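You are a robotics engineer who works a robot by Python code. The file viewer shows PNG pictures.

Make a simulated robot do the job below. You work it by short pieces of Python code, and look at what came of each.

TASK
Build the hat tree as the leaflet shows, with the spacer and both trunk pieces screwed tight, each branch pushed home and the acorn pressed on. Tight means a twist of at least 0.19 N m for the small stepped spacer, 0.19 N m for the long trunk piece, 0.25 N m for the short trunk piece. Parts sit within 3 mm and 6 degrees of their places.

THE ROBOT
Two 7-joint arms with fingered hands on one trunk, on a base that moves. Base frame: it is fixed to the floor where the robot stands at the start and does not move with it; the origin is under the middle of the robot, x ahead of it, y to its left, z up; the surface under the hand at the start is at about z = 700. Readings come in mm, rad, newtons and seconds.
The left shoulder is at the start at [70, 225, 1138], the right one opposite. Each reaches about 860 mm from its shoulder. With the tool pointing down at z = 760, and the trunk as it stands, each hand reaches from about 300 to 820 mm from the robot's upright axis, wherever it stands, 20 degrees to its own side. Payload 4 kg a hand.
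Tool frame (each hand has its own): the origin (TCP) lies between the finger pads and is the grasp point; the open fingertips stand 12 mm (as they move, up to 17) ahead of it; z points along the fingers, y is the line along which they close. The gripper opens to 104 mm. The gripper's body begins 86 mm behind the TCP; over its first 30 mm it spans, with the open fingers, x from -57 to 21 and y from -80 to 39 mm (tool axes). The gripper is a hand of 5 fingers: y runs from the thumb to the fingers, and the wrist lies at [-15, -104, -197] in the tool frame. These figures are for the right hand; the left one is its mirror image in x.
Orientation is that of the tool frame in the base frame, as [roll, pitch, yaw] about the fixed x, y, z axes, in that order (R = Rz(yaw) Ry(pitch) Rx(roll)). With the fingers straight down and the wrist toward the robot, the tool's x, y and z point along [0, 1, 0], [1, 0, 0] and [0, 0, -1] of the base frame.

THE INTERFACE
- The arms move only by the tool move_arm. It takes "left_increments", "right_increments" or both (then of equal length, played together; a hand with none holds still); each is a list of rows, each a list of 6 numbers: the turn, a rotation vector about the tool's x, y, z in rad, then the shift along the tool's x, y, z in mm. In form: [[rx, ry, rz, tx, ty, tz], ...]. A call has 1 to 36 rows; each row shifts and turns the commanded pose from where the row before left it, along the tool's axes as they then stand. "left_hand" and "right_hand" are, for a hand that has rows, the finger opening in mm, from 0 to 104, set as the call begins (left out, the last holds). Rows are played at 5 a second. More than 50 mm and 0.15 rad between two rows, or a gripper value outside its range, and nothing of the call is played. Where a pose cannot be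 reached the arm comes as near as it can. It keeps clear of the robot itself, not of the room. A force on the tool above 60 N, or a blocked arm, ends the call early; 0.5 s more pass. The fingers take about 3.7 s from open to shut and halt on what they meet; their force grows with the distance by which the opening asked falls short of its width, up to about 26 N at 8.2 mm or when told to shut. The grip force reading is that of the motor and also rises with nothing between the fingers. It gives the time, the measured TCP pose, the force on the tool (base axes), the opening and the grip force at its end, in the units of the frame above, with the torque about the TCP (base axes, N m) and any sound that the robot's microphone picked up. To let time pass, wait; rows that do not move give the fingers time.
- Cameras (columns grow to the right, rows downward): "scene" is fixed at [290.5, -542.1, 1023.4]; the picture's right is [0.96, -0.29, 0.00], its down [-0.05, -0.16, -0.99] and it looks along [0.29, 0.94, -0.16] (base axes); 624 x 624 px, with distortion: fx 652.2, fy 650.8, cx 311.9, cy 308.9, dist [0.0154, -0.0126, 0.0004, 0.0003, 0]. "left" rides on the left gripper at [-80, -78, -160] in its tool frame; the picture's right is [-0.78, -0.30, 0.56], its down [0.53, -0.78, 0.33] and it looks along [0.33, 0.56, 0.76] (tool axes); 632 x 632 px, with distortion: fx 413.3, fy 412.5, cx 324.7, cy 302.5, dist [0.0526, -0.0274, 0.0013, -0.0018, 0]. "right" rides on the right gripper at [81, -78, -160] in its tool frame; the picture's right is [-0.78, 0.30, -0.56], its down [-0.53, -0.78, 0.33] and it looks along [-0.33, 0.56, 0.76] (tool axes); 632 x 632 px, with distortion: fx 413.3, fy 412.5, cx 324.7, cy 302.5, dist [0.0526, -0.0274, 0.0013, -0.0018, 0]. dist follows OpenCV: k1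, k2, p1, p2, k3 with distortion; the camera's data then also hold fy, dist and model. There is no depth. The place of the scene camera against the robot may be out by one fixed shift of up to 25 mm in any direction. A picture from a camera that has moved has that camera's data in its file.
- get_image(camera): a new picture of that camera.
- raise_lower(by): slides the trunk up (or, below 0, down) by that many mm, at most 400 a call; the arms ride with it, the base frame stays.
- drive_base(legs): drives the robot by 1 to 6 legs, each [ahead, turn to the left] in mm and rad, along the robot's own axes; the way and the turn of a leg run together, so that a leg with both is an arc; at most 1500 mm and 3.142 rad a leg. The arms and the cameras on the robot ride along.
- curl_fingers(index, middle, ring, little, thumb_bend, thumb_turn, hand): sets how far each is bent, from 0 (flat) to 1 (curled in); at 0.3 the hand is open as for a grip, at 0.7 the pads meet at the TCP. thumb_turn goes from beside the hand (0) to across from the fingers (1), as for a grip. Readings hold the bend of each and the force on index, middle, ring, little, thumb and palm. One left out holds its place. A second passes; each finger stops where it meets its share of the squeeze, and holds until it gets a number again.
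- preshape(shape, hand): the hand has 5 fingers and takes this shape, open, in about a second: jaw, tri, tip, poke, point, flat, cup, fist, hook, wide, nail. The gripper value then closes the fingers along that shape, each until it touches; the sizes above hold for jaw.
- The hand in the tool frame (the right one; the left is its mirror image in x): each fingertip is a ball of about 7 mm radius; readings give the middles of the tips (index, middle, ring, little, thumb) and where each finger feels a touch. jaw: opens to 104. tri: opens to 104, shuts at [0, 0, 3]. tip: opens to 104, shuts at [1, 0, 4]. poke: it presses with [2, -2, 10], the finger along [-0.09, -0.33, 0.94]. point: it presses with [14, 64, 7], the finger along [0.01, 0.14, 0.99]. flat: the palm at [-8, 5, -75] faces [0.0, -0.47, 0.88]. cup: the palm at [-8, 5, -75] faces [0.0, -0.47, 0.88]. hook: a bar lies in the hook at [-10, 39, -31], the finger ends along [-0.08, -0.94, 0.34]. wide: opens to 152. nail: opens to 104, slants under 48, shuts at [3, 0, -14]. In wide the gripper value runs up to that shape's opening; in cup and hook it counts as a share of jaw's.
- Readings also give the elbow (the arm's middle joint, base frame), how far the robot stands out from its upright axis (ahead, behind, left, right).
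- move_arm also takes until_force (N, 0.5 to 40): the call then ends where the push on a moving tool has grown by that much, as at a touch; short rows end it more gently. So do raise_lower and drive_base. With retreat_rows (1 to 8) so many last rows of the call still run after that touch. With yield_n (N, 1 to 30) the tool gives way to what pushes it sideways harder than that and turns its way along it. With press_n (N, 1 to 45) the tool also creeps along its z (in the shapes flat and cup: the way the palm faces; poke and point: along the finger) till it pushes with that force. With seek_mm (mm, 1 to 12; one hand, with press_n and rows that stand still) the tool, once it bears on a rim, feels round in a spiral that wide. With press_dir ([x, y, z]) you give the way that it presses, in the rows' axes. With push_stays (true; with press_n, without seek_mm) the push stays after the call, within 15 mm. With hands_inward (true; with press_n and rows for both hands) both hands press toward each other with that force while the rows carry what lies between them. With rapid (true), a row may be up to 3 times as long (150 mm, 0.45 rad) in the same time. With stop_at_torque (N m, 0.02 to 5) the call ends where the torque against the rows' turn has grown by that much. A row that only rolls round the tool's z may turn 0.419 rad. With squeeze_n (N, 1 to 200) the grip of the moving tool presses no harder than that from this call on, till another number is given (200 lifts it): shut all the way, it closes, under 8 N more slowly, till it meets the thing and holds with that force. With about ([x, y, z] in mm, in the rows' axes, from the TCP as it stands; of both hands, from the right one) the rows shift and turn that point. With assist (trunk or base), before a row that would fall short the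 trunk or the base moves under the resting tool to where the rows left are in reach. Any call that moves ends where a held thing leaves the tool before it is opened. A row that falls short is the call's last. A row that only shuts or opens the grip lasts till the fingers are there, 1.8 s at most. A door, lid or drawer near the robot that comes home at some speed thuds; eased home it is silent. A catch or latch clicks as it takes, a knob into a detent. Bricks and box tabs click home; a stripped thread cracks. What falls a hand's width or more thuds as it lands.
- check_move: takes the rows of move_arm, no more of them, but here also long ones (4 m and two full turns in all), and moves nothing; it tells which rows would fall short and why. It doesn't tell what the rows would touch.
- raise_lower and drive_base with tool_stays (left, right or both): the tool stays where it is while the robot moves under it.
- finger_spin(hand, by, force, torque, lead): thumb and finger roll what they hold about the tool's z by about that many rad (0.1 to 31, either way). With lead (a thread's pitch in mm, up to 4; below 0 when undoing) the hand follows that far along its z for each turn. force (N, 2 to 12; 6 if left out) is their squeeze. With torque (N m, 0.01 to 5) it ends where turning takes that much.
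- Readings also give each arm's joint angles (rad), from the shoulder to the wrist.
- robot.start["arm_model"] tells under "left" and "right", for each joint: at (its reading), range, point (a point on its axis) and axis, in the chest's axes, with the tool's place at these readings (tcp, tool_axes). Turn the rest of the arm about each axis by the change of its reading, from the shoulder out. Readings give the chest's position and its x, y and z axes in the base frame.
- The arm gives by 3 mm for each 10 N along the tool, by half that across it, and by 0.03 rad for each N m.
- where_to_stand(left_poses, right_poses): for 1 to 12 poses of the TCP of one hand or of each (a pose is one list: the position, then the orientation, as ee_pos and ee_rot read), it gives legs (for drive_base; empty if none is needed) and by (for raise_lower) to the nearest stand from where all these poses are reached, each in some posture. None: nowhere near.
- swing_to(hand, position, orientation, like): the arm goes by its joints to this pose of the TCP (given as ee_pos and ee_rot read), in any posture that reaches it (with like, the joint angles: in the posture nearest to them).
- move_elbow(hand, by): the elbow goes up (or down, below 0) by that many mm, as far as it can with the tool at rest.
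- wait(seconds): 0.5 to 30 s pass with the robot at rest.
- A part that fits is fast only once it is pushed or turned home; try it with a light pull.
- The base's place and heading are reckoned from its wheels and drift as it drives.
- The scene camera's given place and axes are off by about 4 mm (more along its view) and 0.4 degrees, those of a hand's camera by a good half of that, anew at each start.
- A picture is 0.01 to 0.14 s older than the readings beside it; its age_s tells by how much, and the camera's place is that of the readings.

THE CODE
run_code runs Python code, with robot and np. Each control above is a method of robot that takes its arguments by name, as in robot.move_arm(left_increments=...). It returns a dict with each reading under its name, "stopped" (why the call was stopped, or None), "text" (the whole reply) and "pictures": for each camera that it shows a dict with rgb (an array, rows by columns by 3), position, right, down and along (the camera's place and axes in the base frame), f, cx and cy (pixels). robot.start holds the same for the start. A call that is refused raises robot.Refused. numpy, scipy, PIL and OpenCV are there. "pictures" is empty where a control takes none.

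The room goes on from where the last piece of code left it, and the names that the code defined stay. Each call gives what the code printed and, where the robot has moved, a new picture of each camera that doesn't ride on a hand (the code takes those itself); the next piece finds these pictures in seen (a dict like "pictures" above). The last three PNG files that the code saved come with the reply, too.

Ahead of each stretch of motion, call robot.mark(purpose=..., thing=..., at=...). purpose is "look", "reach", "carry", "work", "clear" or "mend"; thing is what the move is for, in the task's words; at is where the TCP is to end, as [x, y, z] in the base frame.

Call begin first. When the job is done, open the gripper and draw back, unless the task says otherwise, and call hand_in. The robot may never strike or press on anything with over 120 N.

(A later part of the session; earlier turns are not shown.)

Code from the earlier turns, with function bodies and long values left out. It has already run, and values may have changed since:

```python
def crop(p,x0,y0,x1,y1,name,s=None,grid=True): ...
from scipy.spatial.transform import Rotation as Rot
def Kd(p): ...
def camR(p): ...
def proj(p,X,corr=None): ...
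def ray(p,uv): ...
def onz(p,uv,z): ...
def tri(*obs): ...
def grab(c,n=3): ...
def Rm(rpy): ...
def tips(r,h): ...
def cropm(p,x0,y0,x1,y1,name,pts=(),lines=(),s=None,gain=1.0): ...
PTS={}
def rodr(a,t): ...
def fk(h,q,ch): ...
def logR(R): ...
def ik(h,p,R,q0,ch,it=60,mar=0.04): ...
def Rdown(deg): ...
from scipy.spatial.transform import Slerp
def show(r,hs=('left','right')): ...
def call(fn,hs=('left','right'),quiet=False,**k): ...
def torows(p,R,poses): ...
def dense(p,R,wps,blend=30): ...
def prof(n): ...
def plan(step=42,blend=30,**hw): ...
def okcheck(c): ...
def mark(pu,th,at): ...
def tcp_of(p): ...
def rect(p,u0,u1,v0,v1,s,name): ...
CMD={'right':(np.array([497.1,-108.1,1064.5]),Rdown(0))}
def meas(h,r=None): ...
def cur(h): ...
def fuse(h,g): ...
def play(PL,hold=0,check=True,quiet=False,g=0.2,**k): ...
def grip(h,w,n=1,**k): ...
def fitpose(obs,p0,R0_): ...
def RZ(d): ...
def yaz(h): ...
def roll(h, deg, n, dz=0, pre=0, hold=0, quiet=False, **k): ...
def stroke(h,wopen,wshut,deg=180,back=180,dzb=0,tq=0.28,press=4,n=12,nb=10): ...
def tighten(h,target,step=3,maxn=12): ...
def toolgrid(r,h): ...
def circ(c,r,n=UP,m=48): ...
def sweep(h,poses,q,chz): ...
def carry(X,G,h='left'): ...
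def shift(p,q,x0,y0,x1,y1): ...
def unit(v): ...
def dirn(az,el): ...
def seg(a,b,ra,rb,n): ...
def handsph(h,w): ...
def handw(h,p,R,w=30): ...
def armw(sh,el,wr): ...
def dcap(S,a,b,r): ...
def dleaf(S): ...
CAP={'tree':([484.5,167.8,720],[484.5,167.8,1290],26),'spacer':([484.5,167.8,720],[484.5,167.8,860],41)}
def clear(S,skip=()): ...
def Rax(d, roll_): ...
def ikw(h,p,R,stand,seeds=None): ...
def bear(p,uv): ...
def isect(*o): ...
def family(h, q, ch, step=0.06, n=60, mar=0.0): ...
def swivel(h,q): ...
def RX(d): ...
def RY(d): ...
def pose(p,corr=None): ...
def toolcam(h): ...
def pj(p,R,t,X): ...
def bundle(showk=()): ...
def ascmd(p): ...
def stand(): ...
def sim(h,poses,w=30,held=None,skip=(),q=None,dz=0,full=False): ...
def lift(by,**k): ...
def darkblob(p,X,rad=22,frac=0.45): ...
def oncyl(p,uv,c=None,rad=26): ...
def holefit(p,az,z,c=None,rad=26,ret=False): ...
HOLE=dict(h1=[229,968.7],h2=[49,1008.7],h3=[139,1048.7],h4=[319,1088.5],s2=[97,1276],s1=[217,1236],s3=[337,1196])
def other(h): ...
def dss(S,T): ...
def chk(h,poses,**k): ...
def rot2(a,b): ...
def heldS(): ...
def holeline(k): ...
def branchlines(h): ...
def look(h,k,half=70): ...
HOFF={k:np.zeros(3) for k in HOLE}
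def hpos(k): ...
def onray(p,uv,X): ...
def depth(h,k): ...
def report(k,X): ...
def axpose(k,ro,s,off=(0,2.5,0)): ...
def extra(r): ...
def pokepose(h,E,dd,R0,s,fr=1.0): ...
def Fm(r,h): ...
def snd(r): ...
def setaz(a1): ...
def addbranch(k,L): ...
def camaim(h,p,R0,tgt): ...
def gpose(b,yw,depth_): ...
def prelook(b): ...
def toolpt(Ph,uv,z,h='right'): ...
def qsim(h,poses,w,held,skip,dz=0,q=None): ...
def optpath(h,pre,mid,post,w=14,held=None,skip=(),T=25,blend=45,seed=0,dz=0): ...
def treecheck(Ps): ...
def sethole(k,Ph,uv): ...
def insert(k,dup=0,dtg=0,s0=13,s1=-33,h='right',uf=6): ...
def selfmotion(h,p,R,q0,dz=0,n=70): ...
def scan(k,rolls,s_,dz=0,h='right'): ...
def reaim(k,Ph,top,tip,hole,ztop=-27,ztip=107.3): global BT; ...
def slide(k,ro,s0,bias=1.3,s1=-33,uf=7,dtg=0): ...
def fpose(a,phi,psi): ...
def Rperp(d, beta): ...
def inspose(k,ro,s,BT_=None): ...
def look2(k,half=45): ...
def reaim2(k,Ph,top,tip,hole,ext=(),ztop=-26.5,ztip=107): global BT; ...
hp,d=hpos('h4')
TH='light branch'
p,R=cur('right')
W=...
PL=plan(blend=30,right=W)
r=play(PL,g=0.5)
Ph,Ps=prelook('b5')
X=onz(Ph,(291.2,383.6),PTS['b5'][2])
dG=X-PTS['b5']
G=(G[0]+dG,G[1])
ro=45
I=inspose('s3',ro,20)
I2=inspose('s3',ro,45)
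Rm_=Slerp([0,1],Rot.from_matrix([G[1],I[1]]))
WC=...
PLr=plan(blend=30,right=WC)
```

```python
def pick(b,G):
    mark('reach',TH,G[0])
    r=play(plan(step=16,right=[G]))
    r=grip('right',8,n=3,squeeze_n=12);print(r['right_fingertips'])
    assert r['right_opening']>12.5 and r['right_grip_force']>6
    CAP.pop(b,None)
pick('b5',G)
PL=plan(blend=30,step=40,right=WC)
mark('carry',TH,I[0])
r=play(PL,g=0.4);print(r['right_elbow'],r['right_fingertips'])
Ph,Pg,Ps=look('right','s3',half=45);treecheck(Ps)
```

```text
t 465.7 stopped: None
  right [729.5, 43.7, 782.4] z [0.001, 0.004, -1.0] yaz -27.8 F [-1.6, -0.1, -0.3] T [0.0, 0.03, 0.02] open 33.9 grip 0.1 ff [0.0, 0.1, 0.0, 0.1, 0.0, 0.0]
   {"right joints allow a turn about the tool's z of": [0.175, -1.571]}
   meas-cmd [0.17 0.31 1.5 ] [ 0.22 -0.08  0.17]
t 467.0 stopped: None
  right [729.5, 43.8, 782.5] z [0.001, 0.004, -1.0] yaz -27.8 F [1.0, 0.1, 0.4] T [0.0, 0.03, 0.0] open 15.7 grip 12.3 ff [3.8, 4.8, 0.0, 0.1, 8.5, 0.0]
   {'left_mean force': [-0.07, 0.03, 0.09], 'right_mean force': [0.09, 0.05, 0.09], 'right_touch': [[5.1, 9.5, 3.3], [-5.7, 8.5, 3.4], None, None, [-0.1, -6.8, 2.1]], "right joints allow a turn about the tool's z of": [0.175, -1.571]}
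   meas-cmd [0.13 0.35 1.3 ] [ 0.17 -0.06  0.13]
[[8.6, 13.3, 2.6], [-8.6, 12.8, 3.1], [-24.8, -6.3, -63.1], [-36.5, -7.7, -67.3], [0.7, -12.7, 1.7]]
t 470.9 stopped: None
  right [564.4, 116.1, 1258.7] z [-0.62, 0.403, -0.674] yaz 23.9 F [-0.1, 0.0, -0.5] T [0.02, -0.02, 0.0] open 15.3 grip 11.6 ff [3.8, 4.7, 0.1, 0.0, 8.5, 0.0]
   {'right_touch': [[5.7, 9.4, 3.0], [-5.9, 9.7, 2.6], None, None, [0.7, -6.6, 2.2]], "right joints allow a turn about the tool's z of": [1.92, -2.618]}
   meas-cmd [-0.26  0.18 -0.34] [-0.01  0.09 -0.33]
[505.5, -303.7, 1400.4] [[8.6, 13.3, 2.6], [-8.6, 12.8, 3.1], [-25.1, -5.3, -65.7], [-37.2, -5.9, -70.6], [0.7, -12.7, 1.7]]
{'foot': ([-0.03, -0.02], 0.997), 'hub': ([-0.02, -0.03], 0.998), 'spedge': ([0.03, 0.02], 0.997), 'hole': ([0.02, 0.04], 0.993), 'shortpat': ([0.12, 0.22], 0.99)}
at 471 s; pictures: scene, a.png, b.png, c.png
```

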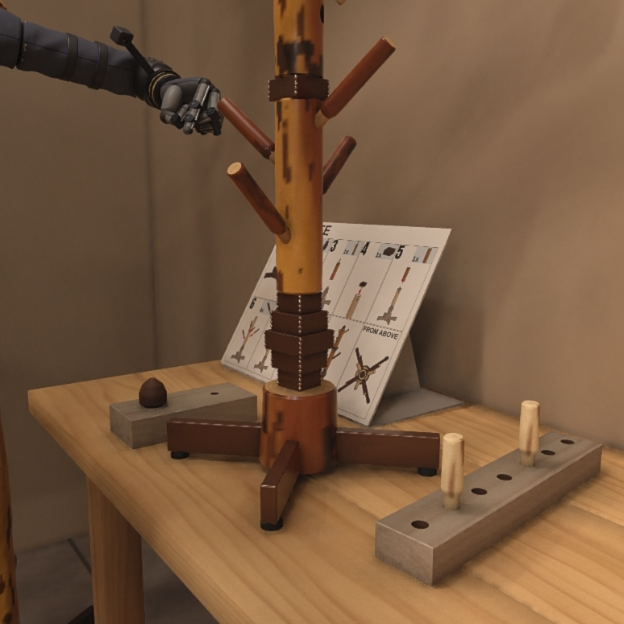

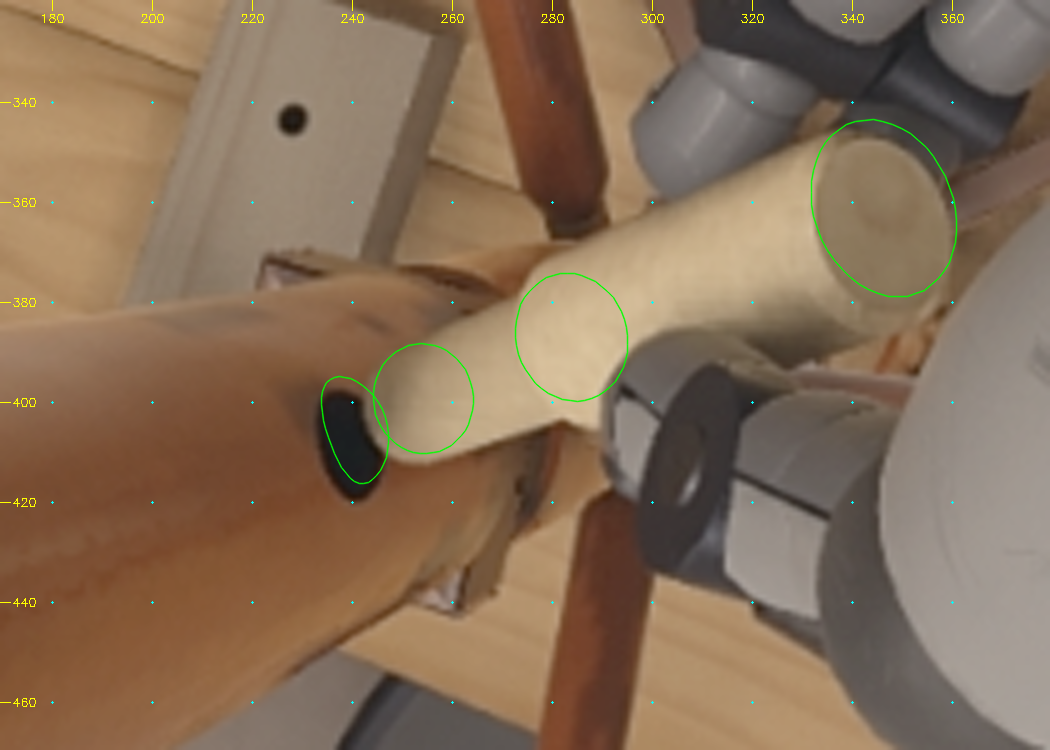

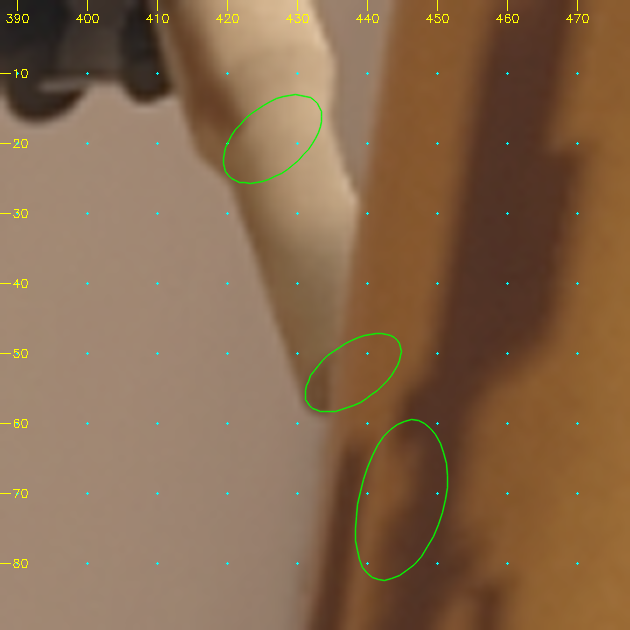

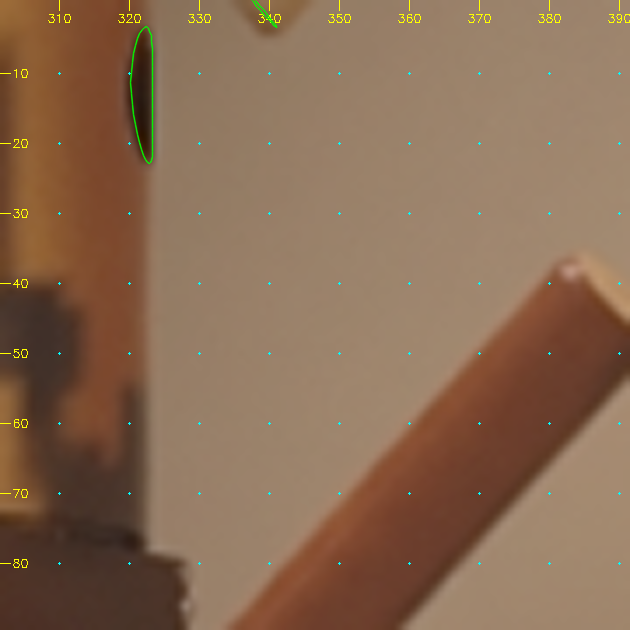

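```python
HOLE.update(s2=[86.8,1276],s1=[206.8,1236],s3=[326.8,1196])
s0=reaim2('s3',Ph,(345.5,363),(252.7,401),(239.8,408.5),[],ztop=-19.3,ztip=74)
r,s=slide('s3',ro,s0,uf=7,s1=-32);print(r['right_fingertips'])
Ph,Pg,Ps=look('right','s3',half=45);treecheck(Ps)
```

```text
[array([  0.36,   2.  , -19.3 ]), array([ 0.03, -0.34, 74.  ])] err [ 1.52  0.2  -0.51] tip s 19.3 up -0.3 tg 1.7; lean up -0.5 tg 1.4
None []
  tip s -28.0 lat [ 0.48 -0.14 -0.53] F along 5.7 F lat [-0.05  0.58  0.4 ] []
[[8.6, 13.3, 2.6], [-8.6, 12.8, 3.1], [-25.1, -5.3, -65.7], [-37.2, -5.9, -70.6], [0.7, -12.7, 1.7]]
{'foot': ([-0.01, -0.01], 0.997), 'hub': ([-0.04, -0.06], 0.998), 'spedge': ([-0.06, -0.02], 0.994), 'hole': ([-0.31, 0.11], 0.991), 'shortpat': ([-0.34, 0.34], 0.991)}
at 475 s; pictures: scene, a.png, b.png, c.png
```

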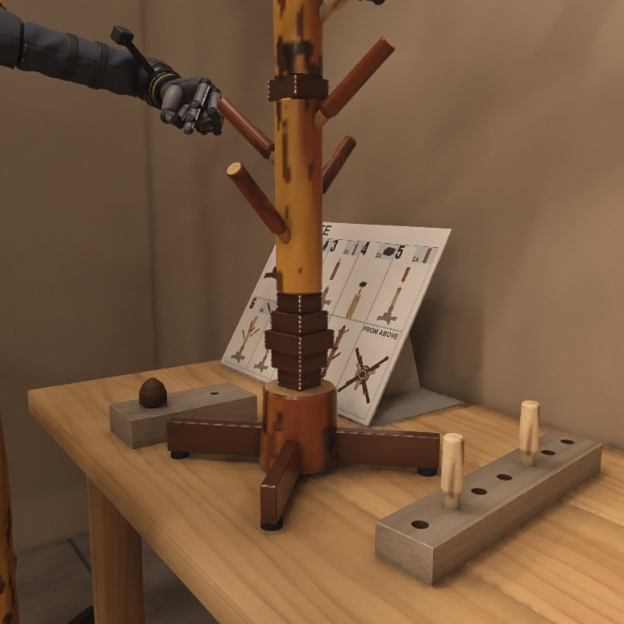

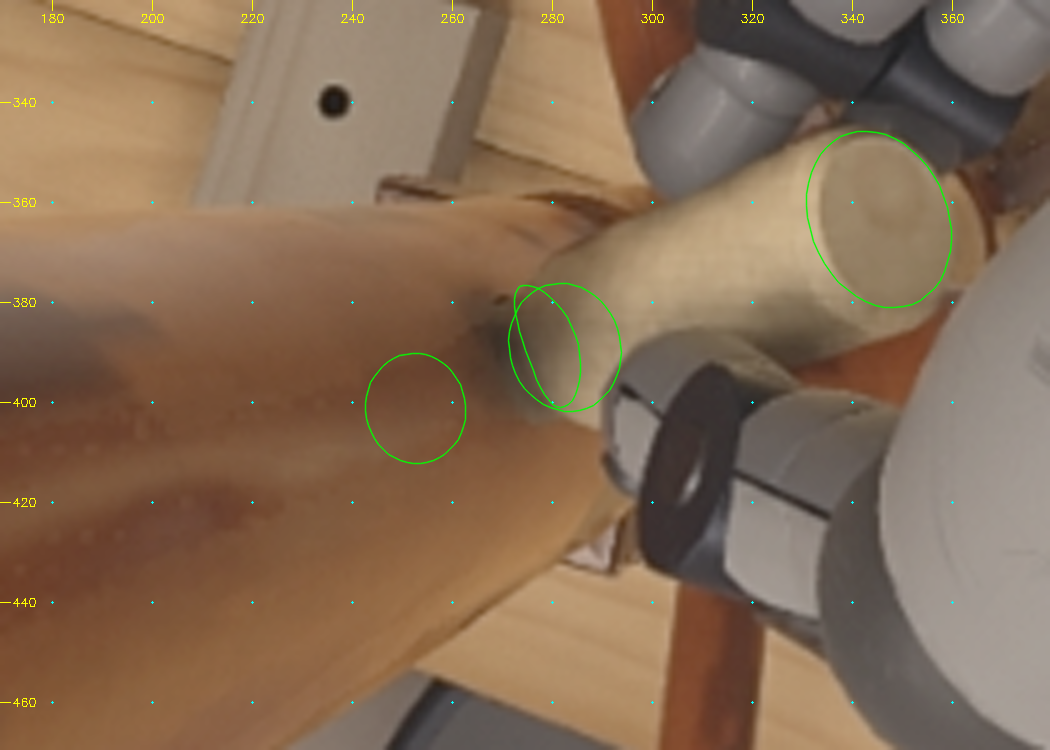

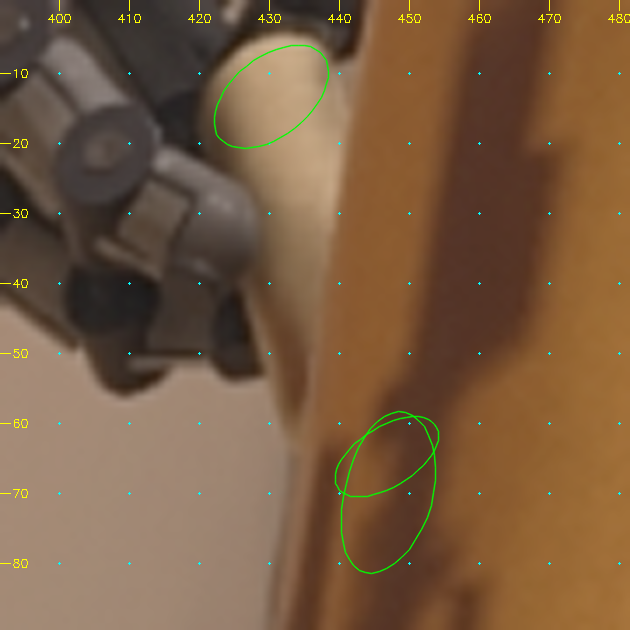

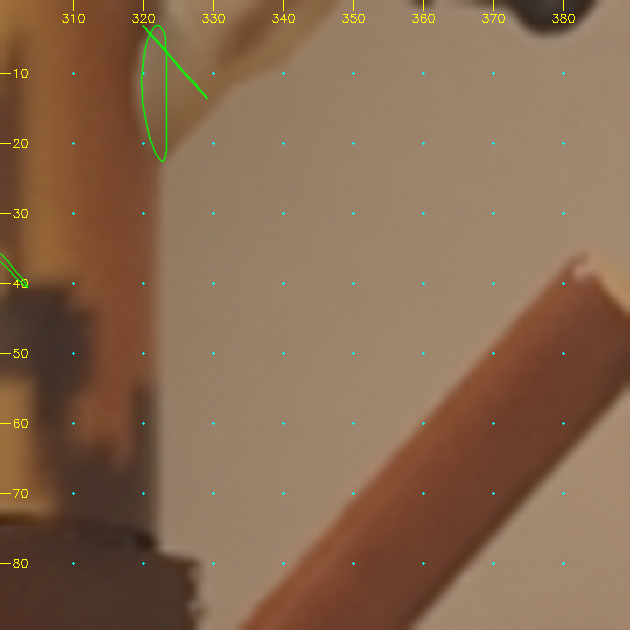

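```python
hp,d=hpos('s3');p,R=cur('right')
mark('clear',TH,p+50*d)
r=play({'right':[(p+3*d,R)]},hold=1,check=False,quiet=True,g=0,right_hand=32);fuse('right',0.4);show(r,('right',))
HOFF['s3']=np.zeros(3);addbranch('s3',66);p,R=cur('right');Sc=grab('scene');treecheck(Sc)
G=gpose('b4',20,20);Rm_=Slerp([0,1],Rot.from_matrix([R,G[1]]))
W=optpath('right',[(p+48*d,R)],[(np.array([660,70,1220.]),Rm_(0.2).as_matrix())],[(G[0]+[0,0,90],Rm_(0.95).as_matrix()),(G[0]+[0,0,50],G[1])],w=33,skip=('b4',),T=12,blend=30)
PL=plan(blend=30,right=W);o_=chk('right',PL['right']+[(G[0]+[0,0,25],G[1]),G],w=33,full=True)
if min(x['arm'][0] for x in o_)>45 and min(x['hand'][0] for x in o_[3:-4])>35 and min(x['mg'] for x in o_)>0.1 and r['right_opening']>27:
    mark('reach',TH,G[0])
    r=play(PL,g=0.5);print(r['right_elbow'],r['right_joint angles'])
    Ph,Ps=prelook('b4');treecheck(Ps);cropm(Ps,300,0,400,70,'c.png',[hpos('s3')[0]+10*d],gain=1.3,s=8)
```

```text
t 475.5 stopped: None
  right [530.6, 134.1, 1227.0] z [-0.604, 0.413, -0.681] yaz 22.3 F [-0.4, 0.0, -0.8] T [0.01, -0.02, -0.01] open 27.0 grip 0.0 ff [0.0, 0.0, 0.0, 0.0, 0.0, 0.1]
   {"right joints allow a turn about the tool's z of": [2.269, -2.967]}
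{'foot': ([-0.02, -0.02], 0.997), 'hub': ([-0.02, -0.06], 0.998), 'spedge': ([0.05, 0.04], 0.997), 'hole': ([0.03, 0.05], 0.993), 'shortpat': ([0.1, 0.27], 0.99)}
opt 361 1539 1221 [array([ 667.,   27., 1237.])]
[ 541.84  126.64 1238.33] e0 m0.68 (4, 's3') (71, 'rs') (999, '') [ 505. -303. 1400.] [ 1.74  0.78 -1.61  1.84  1.82 -1.07  1.36]
[ 563.96  110.96 1252.8 ] e0 m0.76 (18, 's3') (67, 'rs') (999, '') [ 502. -310. 1401.] [ 1.75  0.8  -1.58  1.75  1.9  -1.13  1.25]
[ 594.77   86.41 1252.21] e0 m0.79 (46, 's3') (65, 'rs') (999, '') [ 502. -312. 1390.] [ 1.7   0.81 -1.56  1.58  2.03 -1.22  1.06]
[ 626.62   60.24 1245.49] e0 m0.66 (84, 's3') (70, 'rs') (999, '') [ 507. -304. 1378.] [ 1.65  0.78 -1.54  1.36  2.16 -1.35  0.88]
[ 655.68   36.49 1235.45] e0 m0.52 (120, 'h4') (82, 'rs') (999, '') [ 514. -286. 1368.] [ 1.61  0.73 -1.54  1.12  2.23 -1.48  0.72]
[ 668.42   26.92 1205.96] e0 m0.54 (123, 'h4') (85, 'rs') (999, '') [ 515. -282. 1359.] [ 1.57  0.71 -1.55  1.08  2.19 -1.47  0.64]
[ 670.93   26.24 1164.27] e0 m0.67 (110, 'h4') (78, 'rs') (999, '') [ 512. -290. 1352.] [ 1.55  0.74 -1.59  1.17  2.09 -1.34  0.63]
[ 673.44   25.56 1122.59] e0 m0.80 (111, 'h4') (74, 'rs') (999, '') [ 510. -297. 1344.] [ 1.52  0.76 -1.64  1.26  1.97 -1.2   0.64]
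[ 675.95   24.87 1080.9 ] e0 m0.88 (124, 'h4') (72, 'rs') (999, '') [ 508. -301. 1336.] [ 1.49  0.77 -1.69  1.34  1.83 -1.06  0.67]
[ 678.47   24.19 1039.22] e0 m0.81 (121, 's3') (72, 'rs') (999, '') [ 507. -301. 1327.] [ 1.46  0.77 -1.76  1.4   1.67 -0.93  0.74]
[680.98  23.51 997.53] e0 m0.73 (84, 'h4') (75, 'rs') (999, '') [ 507. -297. 1318.] [ 1.43  0.76 -1.83  1.44  1.46 -0.8   0.86]
[683.49  22.83 955.85] e0 m0.66 (50, 'h4') (82, 'rs') (999, '') [ 509. -288. 1305.] [ 1.39  0.72 -1.91  1.46  1.2  -0.7   1.04]
[686.    22.14 914.16] e0 m0.61 (45, 'h4') (87, 'rsb') (999, '') [ 509. -276. 1285.] [ 1.32  0.68 -1.95  1.45  0.89 -0.66  1.26]
[688.06  21.58 872.47] e0 m0.62 (57, 'b4') (89, 'rsb') (999, '') [ 504. -263. 1255.] [ 1.22  0.63 -1.95  1.4   0.6  -0.66  1.44]
[688.62  21.43 843.25] e0 m0.63 (31, 'b4') (94, 'rsb') (999, '') [ 499. -252. 1234.] [ 1.14  0.59 -1.94  1.32  0.47 -0.65  1.51]
[688.62  21.43 830.72] e0 m0.63 (21, 'b4') (99, 'rsb') (999, '') [ 496. -247. 1225.] [ 1.12  0.57 -1.93  1.29  0.43 -0.64  1.53]
[688.62  21.43 805.72] e0 m0.64 (6, 'b4') (109, 'rsb') (999, '') [ 491. -236. 1209.] [ 1.06  0.52 -1.93  1.19  0.4  -0.6   1.55]
[688.62  21.43 780.72] e0 m0.64 (6, 'b4') (122, 'rsb') (999, '') [ 484. -223. 1192.] [ 1.01  0.48 -1.92  1.09  0.37 -0.55  1.56]
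right 18 rows: err 0.0 margin 0.52 hand (4, 's3') arm (65, 'rs') held (999, '') elbow [ 484. -223. 1192.] sw 107 [ 1.01  0.48 -1.92  1.09  0.37 -0.55  1.56]
  other arm 338
   every row is in reach
at 475 s; pictures: scene
```

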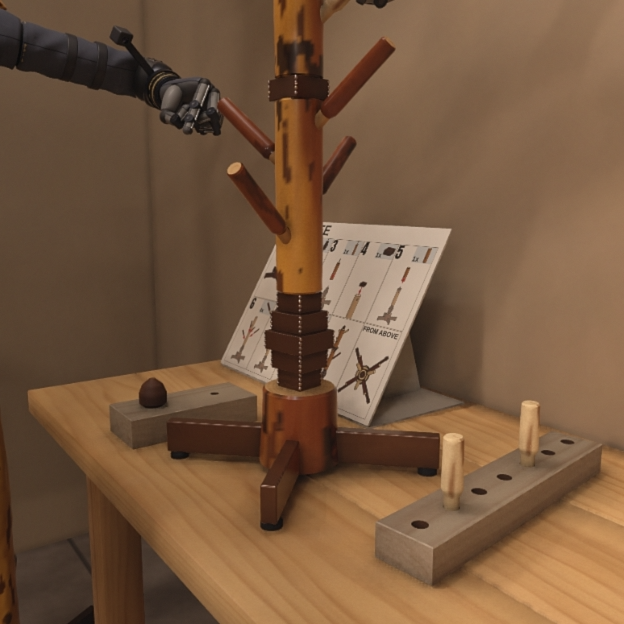

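```python
mark('reach',TH,G[0])
r=play(PL,g=0.5);print(r['right_elbow'],r['right_joint angles'])
Ph,Ps=prelook('b4');treecheck(Ps);cropm(Ps,300,0,400,70,'c.png',[hpos('s3')[0]+10*d],gain=1.3,s=8)
```

```text
t 479.1 stopped: None
  right [688.8, 20.1, 831.9] z [-0.005, 0.001, -1.0] yaz 19.8 F [0.0, 0.8, 0.0] T [0.03, 0.01, 0.01] open 32.1 grip 0.0 ff [0.0, 0.0, 0.0, 0.0, 0.1, 0.0]
   {"right joints allow a turn about the tool's z of": [1.745, -0.698]}
   meas-cmd [ 0.18 -1.33  1.18] [ 0.07  0.31 -0.16]
[492.2, -251.5, 1219.6] [1.086, 0.576, -1.878, 1.285, 0.436, -0.656, 1.478]
[288.07 383.98]
[529.85 402.38]
{'foot': ([-0.01, -0.03], 0.997), 'hub': ([-0.01, -0.03], 0.998), 'spedge': ([0.04, 0.04], 0.997), 'hole': ([0.02, 0.15], 0.978), 'shortpat': ([0.1, 0.18], 0.983)}
at 479 s; pictures: scene, a.png, b.png, c.png
```

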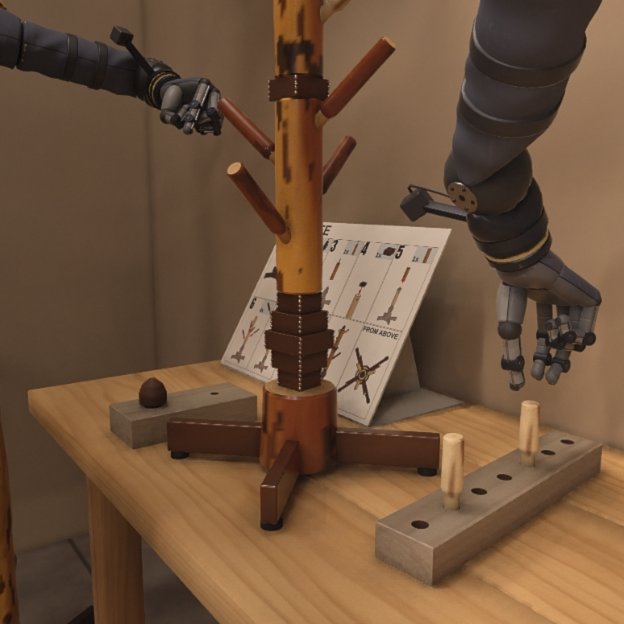

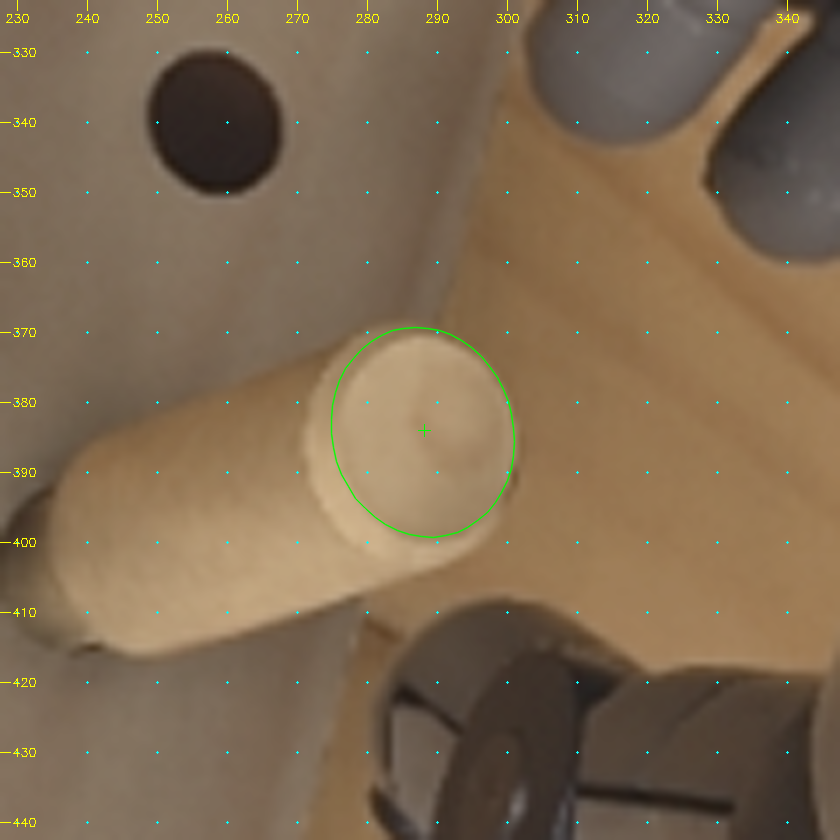

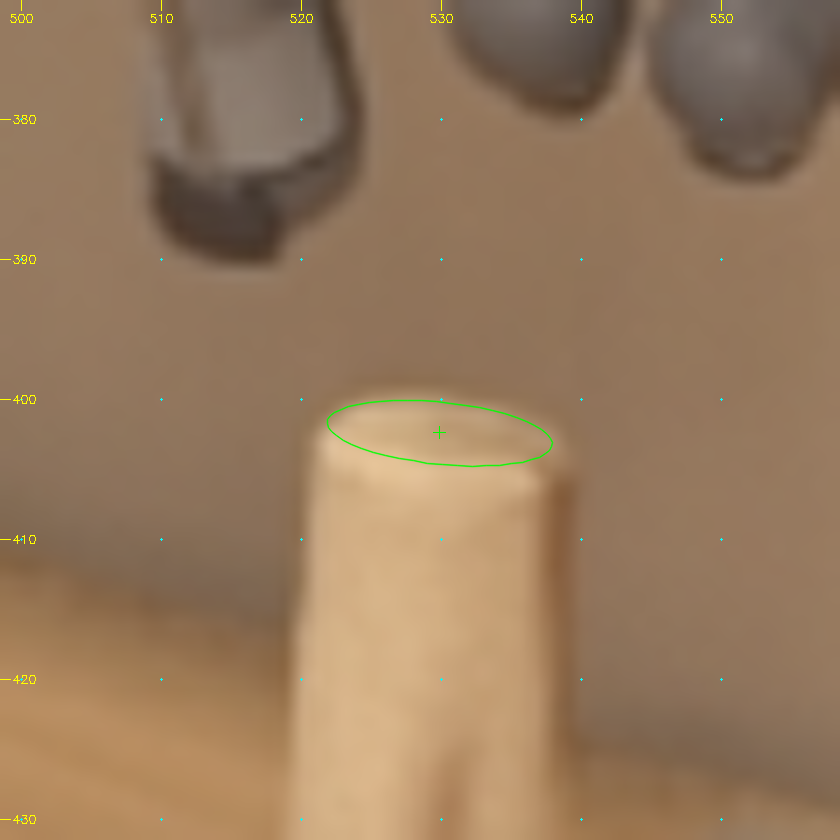

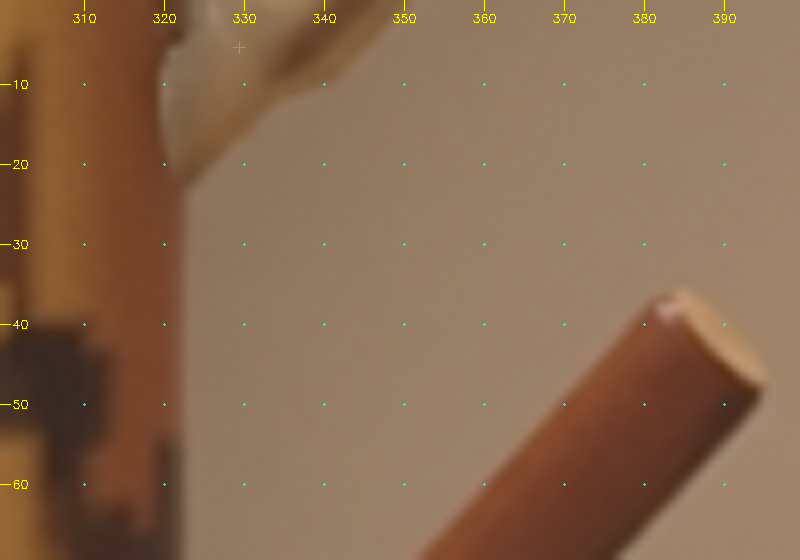

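```python
X=onz(Ph,(288.5,384.6),PTS['b4'][2]);dG=X-PTS['b4'];print(dG);G=(G[0]+dG,G[1])
BT=[np.array([0.5,2.2,-19.6]),np.array([0,0,73.7])];ro=105
I=inspose('s2',ro,18);I2=inspose('s2',ro,32);Rm_=Slerp([0,1],Rot.from_matrix([G[1],I[1]]))
sv=dict(CMD);CMD['right']=(G[0]+[0,0,78],G[1]);CMD['left']=(CMD['left'][0]+[0,0,78],CMD['left'][1])
WC=optpath('right',[],[(np.array([700,60,1050.]),Rm_(0.1).as_matrix()),(np.array([670,150,1290.]),Rm_(0.3).as_matrix()),(np.array([560,255,1350.]),Rm_(0.7).as_matrix())],[I2,I],w=15,held=heldS(),skip=('b4',),T=35,blend=30,dz=78)
PLr=plan(blend=30,right=WC);CMD.update(sv)
o_=sim('right',PLr['right']+[inspose('s2',ro,s) for s in (0,-30)],w=15,held=heldS(),skip=('b4',),full=True,dz=78);print(clear(handw('right',*inspose('s2',ro,-30),32)))
```

```text
[-0.05 -0.39  0.  ]
opt 781 2950 1473 [array([ 722.,   79., 1000.]), array([ 622.,  197., 1198.]), array([ 551.,  266., 1322.])]
[691.93  26.93 873.14] e0 m0.66 (68, 'h4') (95, 'h4') (100, 'leg334') [ 489. -219. 1280.] [ 1.05  0.47 -1.91  1.09  0.53 -0.58  1.42]
[698.65  38.73 901.98] e0 m0.60 (58, 'h4') (72, 'h4') (115, 'leg334') [ 503. -200. 1306.] [ 1.16  0.42 -1.97  1.08  0.82 -0.65  1.23]
[707.06  53.47 938.03] e0 m0.59 (68, 'h4') (71, 'h4') (141, 'leg334') [ 513. -173. 1330.] [ 1.25  0.35 -1.98  1.    1.13 -0.78  1.  ]
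[715.37  68.22 974.07] e0 m0.63 (94, 'h4') (89, 'h4') (163, 'wall') [ 515. -141. 1344.] [ 1.3   0.26 -1.94  0.85  1.35 -0.94  0.79]
[ 714.77   84.43 1008.4 ] e0 m0.58 (104, 'wall') (88, 's3') (157, 'wall') [ 514. -112. 1356.] [ 1.34  0.18 -1.91  0.74  1.44 -1.08  0.66]
[ 701.23  102.76 1040.26] e0 m0.54 (97, 's3') (77, 's3') (164, 'wall') [ 515.  -99. 1374.] [ 1.4   0.14 -1.92  0.78  1.45 -1.18  0.61]
[ 685.4   121.47 1071.67] e0 m0.50 (93, 's3') (73, 's3') (145, 'h2') [ 514.  -85. 1393.] [ 1.46  0.1  -1.92  0.83  1.46 -1.26  0.56]
[ 669.56  140.17 1103.09] e0 m0.45 (93, 's3') (80, 's3') (121, 'h4') [ 511.  -68. 1410.] [ 1.51  0.05 -1.92  0.85  1.47 -1.34  0.5 ]
[ 653.72  158.88 1134.51] e0 m0.39 (90, 's3') (72, 'tree') (97, 'h4') [ 504.  -50. 1426.] [ 1.56 -0.01 -1.91  0.86  1.49 -1.42  0.43]
[ 637.88  177.59 1165.93] e0 m0.32 (80, 's3') (70, 'tree') (79, 'h4') [ 495.  -29. 1441.] [ 1.6  -0.08 -1.9   0.84  1.51 -1.49  0.34]
[ 621.65  196.03 1197.28] e0 m0.27 (74, 's3') (79, 'tree') (70, 'h4') [ 486.  -13. 1456.] [ 1.65 -0.13 -1.88  0.83  1.52 -1.56  0.26]
[ 604.25  213.68 1228.46] e0 m0.26 (74, 's3') (99, 'tree') (68, 's3') [ 483.  -12. 1473.] [ 1.7  -0.14 -1.83  0.88  1.54 -1.58  0.23]
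[ 586.4   231.04 1259.57] e0 m0.26 (72, 'tree') (123, 'tree') (56, 's3') [ 481.  -13. 1490.] [ 1.75 -0.14 -1.76  0.93  1.57 -1.59  0.21]
[ 568.55  248.39 1290.68] e0 m0.26 (70, 'tree') (146, 'tree') (58, 'tree') [ 477.  -12. 1505.] [ 1.79 -0.15 -1.7   0.95  1.6  -1.6   0.18]
[ 546.87  262.66 1318.66] e0 m0.22 (71, 'tree') (165, 'tree') (49, 'tree') [ 469.   -4. 1518.] [ 1.83 -0.18 -1.65  0.94  1.63 -1.63  0.15]
[ 514.77  267.82 1337.27] e0 m0.14 (71, 'tree') (175, 'tree') (28, 'tree') [ 450.   18. 1527.] [ 1.86 -0.26 -1.65  0.87  1.7  -1.73  0.14]
[ 492.72  266.24 1344.1 ] e0 m0.09 (71, 'tree') (180, 'tree') (17, 'tree') [ 437.   30. 1534.] [ 1.9  -0.31 -1.69  0.84  1.78 -1.79  0.14]
[ 490.12  259.3  1338.67] e0 m0.11 (62, 'tree') (181, 'tree') (9, 'tree') [ 441.   24. 1538.] [ 1.91 -0.29 -1.72  0.9   1.81 -1.77  0.16]
[ 489.37  245.94 1326.62] e0 m0.17 (45, 'tree') (175, 'tree') (-4, 'tree') [ 453.    9. 1538.] [ 1.9  -0.23 -1.74  1.01  1.82 -1.73  0.21]
[ 488.13  223.68 1306.55] e0 m0.26 (16, 'tree') (161, 'tree') (-27, 'tree') [ 470.  -14. 1533.] [ 1.88 -0.14 -1.75  1.16  1.8  -1.69  0.28]
right 20 rows: err 0.0 margin 0.09 hand (16, 'tree') arm (70, 'tree') held (-27, 'tree') elbow [ 470.  -14. 1533.] sw 110 [ 1.88 -0.14 -1.75  1.16  1.8  -1.69  0.28]
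(14, 'tree')
at 479 s; pictures: none, as the robot has not moved
```

```python
pick('b4',G)
mark('carry',TH,I[0])
r=lift(78);print(r['right_fingertips'])
PL=plan(blend=30,step=40,right=WC);o_=chk('right',PL['right']+[inspose('s2',ro,s) for s in (0,-30)],w=15,held=heldS());print(clear(other('right')))
assert min(x['arm'][0] for x in o_)>45 and r['right_opening']>13
r=play(PL,g=0.4);print(r['right_elbow'],r['right_fingertips'],r['right_joint angles'],r['chest position'])
Ph,Pg,Ps=look('right','s2',half=55);treecheck(Ps)
```

```text
t 480.5 stopped: None
  right [689.1, 19.9, 780.9] z [0.003, -0.001, -1.0] yaz 19.8 F [0.8, 0.1, -0.1] T [0.02, -0.01, -0.01] open 32.1 grip 0.0 ff [0.0, 0.1, 0.0, 0.1, 0.0, 0.0]
   {"right joints allow a turn about the tool's z of": [1.396, -1.222]}
   meas-cmd [ 0.53 -1.14  0.18] [-0.06 -0.18 -0.16]
t 481.9 stopped: None
  right [689.4, 19.8, 780.9] z [0.004, -0.004, -1.0] yaz 19.7 F [-0.2, 0.1, -0.6] T [0.01, -0.03, 0.01] open 14.6 grip 11.8 ff [4.1, 4.6, 0.0, 0.0, 8.6, 0.0]
   {'left_mean force': [0.03, -0.08, 0.05], 'right_mean force': [-0.19, -0.01, 0.01], 'right_touch': [[5.3, 10.5, 4.0], [-6.4, 10.0, 3.5], None, None, [-0.2, -6.3, 2.0]], "right joints allow a turn about the tool's z of": [1.396, -1.222]}
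   meas-cmd [ 0.72 -1.01  0.15] [-0.21 -0.2  -0.25]
[[8.7, 14.0, 3.6], [-9.1, 13.9, 3.4], [-25.1, -7.3, -63.2], [-36.1, -7.5, -68.4], [0.1, -12.1, 1.4]]
t 483.4 stopped: None
  left [401.7, 464.3, 1182.7] z [-0.186, -0.681, -0.708] yaz -33.7 F [-1.0, 0.2, 1.0] T [-0.02, 0.03, 0.01] open 0.1 grip 0.0 ff [0.0, 0.0, 0.0, 0.0, 0.0, 0.0]
  right [688.9, 20.6, 857.2] z [0.005, -0.003, -1.0] yaz 19.8 F [0.0, 0.8, -0.6] T [0.02, 0.0, 0.0] open 13.3 grip 8.0 ff [4.3, 4.7, 0.0, 0.1, 6.2, 0.0]
   {'right_touch': [[4.5, 10.2, 4.6], [-5.9, 9.9, 4.1], None, None, [0.0, -7.3, 2.9]]}
   meas-cmd right [ 0.22 -0.21 -1.55]
   meas-cmd left [ 0.56 -0.65 -0.78]
[[8.3, 13.9, 3.1], [-9.5, 14.0, 4.4], [-25.7, -3.5, -65.7], [-36.6, -6.3, -69.7], [0.1, -12.1, 1.4]]
right 20 rows: err 0.0 margin 0.09 hand (16, 'tree') arm (71, 'h4') held (-27, 'tree') elbow [ 471.  -14. 1533.] sw 110 [ 1.88 -0.14 -1.75  1.16  1.8  -1.69  0.28]
  other arm 178
   every row is in reach
(90, 'lsb')
t 487.5 stopped: None
  right [491.5, 259.8, 1337.1] z [-0.035, -0.725, -0.688] yaz 65.5 F [0.3, 0.1, -1.1] T [-0.01, 0.04, 0.0] open 14.9 grip 12.4 ff [5.0, 5.9, 0.0, 0.0, 9.5, 0.0]
   {'right_touch': [[5.1, 10.8, 3.0], [-7.1, 10.1, 2.3], None, None, [-1.1, -6.3, 2.8]], "right joints allow a turn about the tool's z of": [0.524, -0.524]}
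   meas-cmd [ 1.38  0.5  -1.57] [ 0.04 -0.2   0.17]
[446.8, 25.8, 1520.9] [[8.0, 13.6, 2.2], [-9.3, 14.2, 3.6], [-25.7, -3.5, -65.7], [-36.6, -6.3, -69.7], [0.1, -12.1, 1.4]] [1.845, -0.281, -1.604, 0.899, 1.681, -1.831, 0.175] [61.8, 9.2, 1437.2]
{'foot': ([-0.02, -0.02], 0.997), 'hub': ([0.02, -0.1], 0.995), 'spedge': ([0.03, 0.06], 0.997), 'hole': ([-0.03, 0.16], 0.991), 'shortpat': ([0.15, 0.08], 0.987)}
at 488 s; pictures: scene, a.png, b.png, c.png
```

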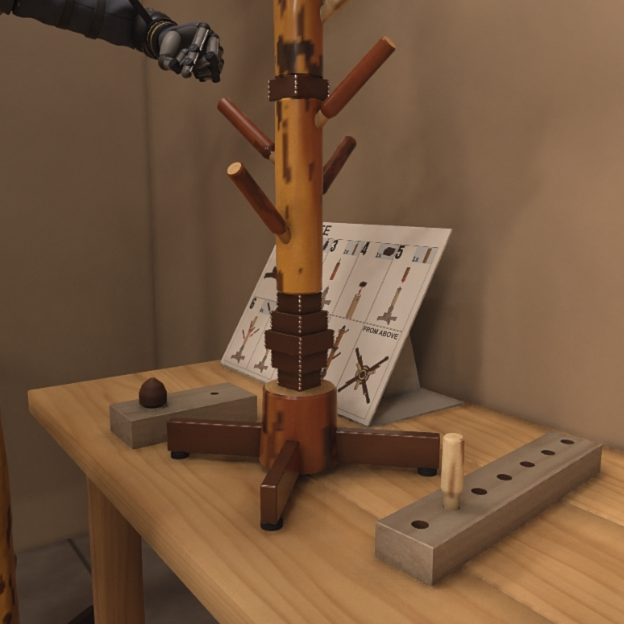

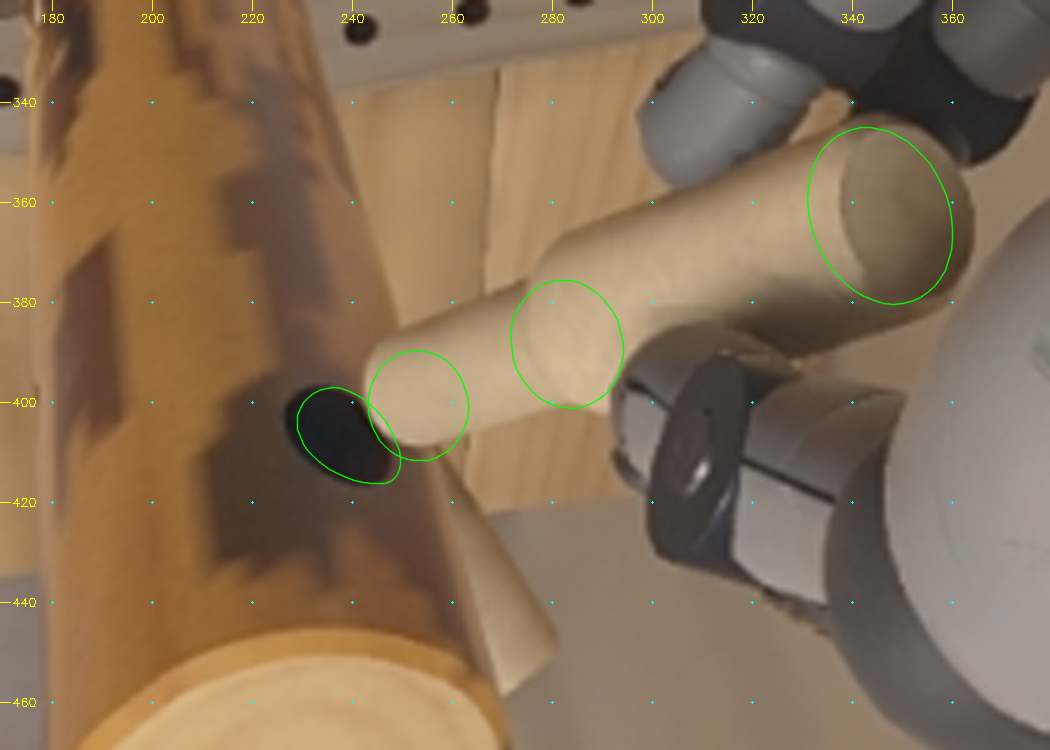

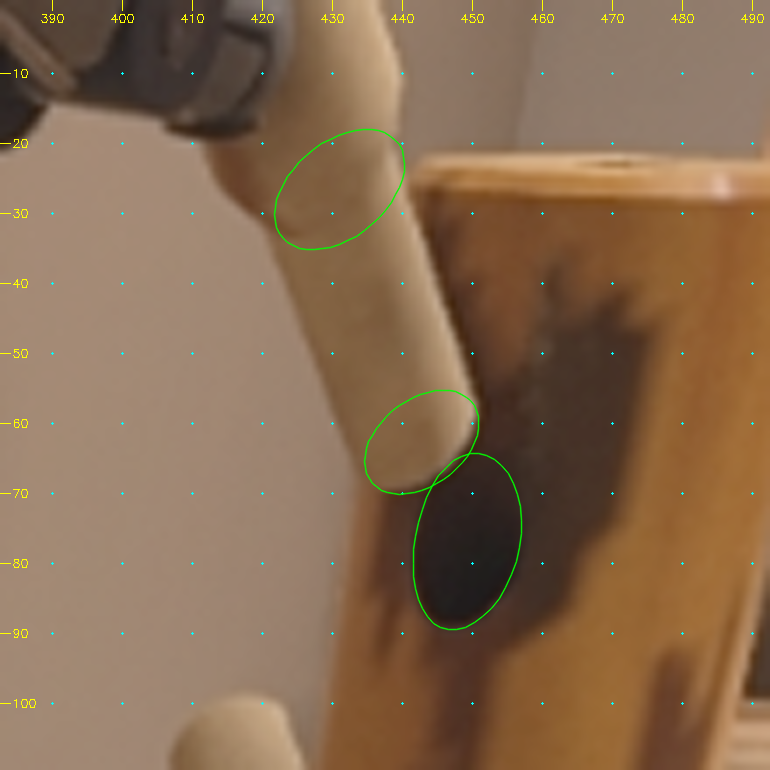

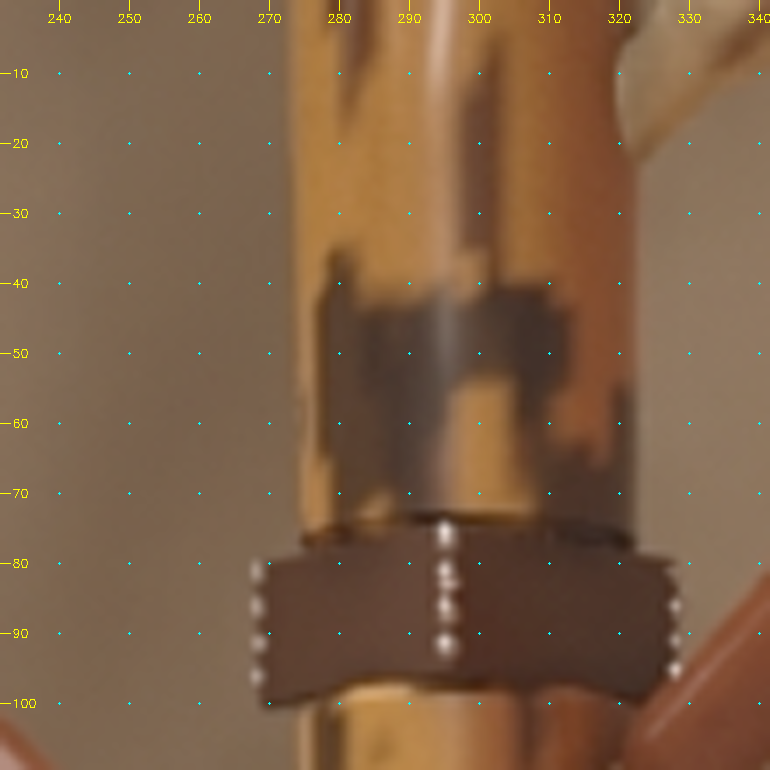

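```python
s0=reaim2('s2',Ph,(350.2,362),(252.5,397.6),(237,406.4),[(Pg,(441.9,62))],ztop=-21,ztip=72.3)
r,s=slide('s2',ro,s0,uf=6,s1=-31.5);print(r['right_fingertips'])
Ph,Pg,Ps=look('right','s2',half=55);treecheck(Ps)
```

```text
[array([ -0.74,   2.69, -21.  ]), array([ 1.6 ,  0.82, 72.3 ])] err [1.26 0.78 0.6 ] tip s 20.2 up -1.9 tg -0.5; lean up 0.7 tg -1.5
stopped in row 18 (right hand): the force on the tool changed by as much as was asked; the commanded pose now lies on the row's line, as far along as the tool got []
  tip s -29.4 lat [-1.23  0.08 -0.02] F along 5.6 F lat [ 1.9  -0.74  0.7 ] []
[[8.0, 13.6, 2.2], [-8.6, 13.3, 2.5], [-25.7, -3.5, -65.7], [-36.6, -6.3, -69.7], [0.1, -12.1, 1.4]]
{'foot': ([-0.02, -0.03], 0.997), 'hub': ([0.04, -0.07], 0.996), 'spedge': ([0.05, 0.06], 0.996), 'hole': ([-0.15, 0.21], 0.991), 'shortpat': ([0.05, 0.13], 0.987)}
at 492 s; pictures: scene, a.png, b.png, c.png
```

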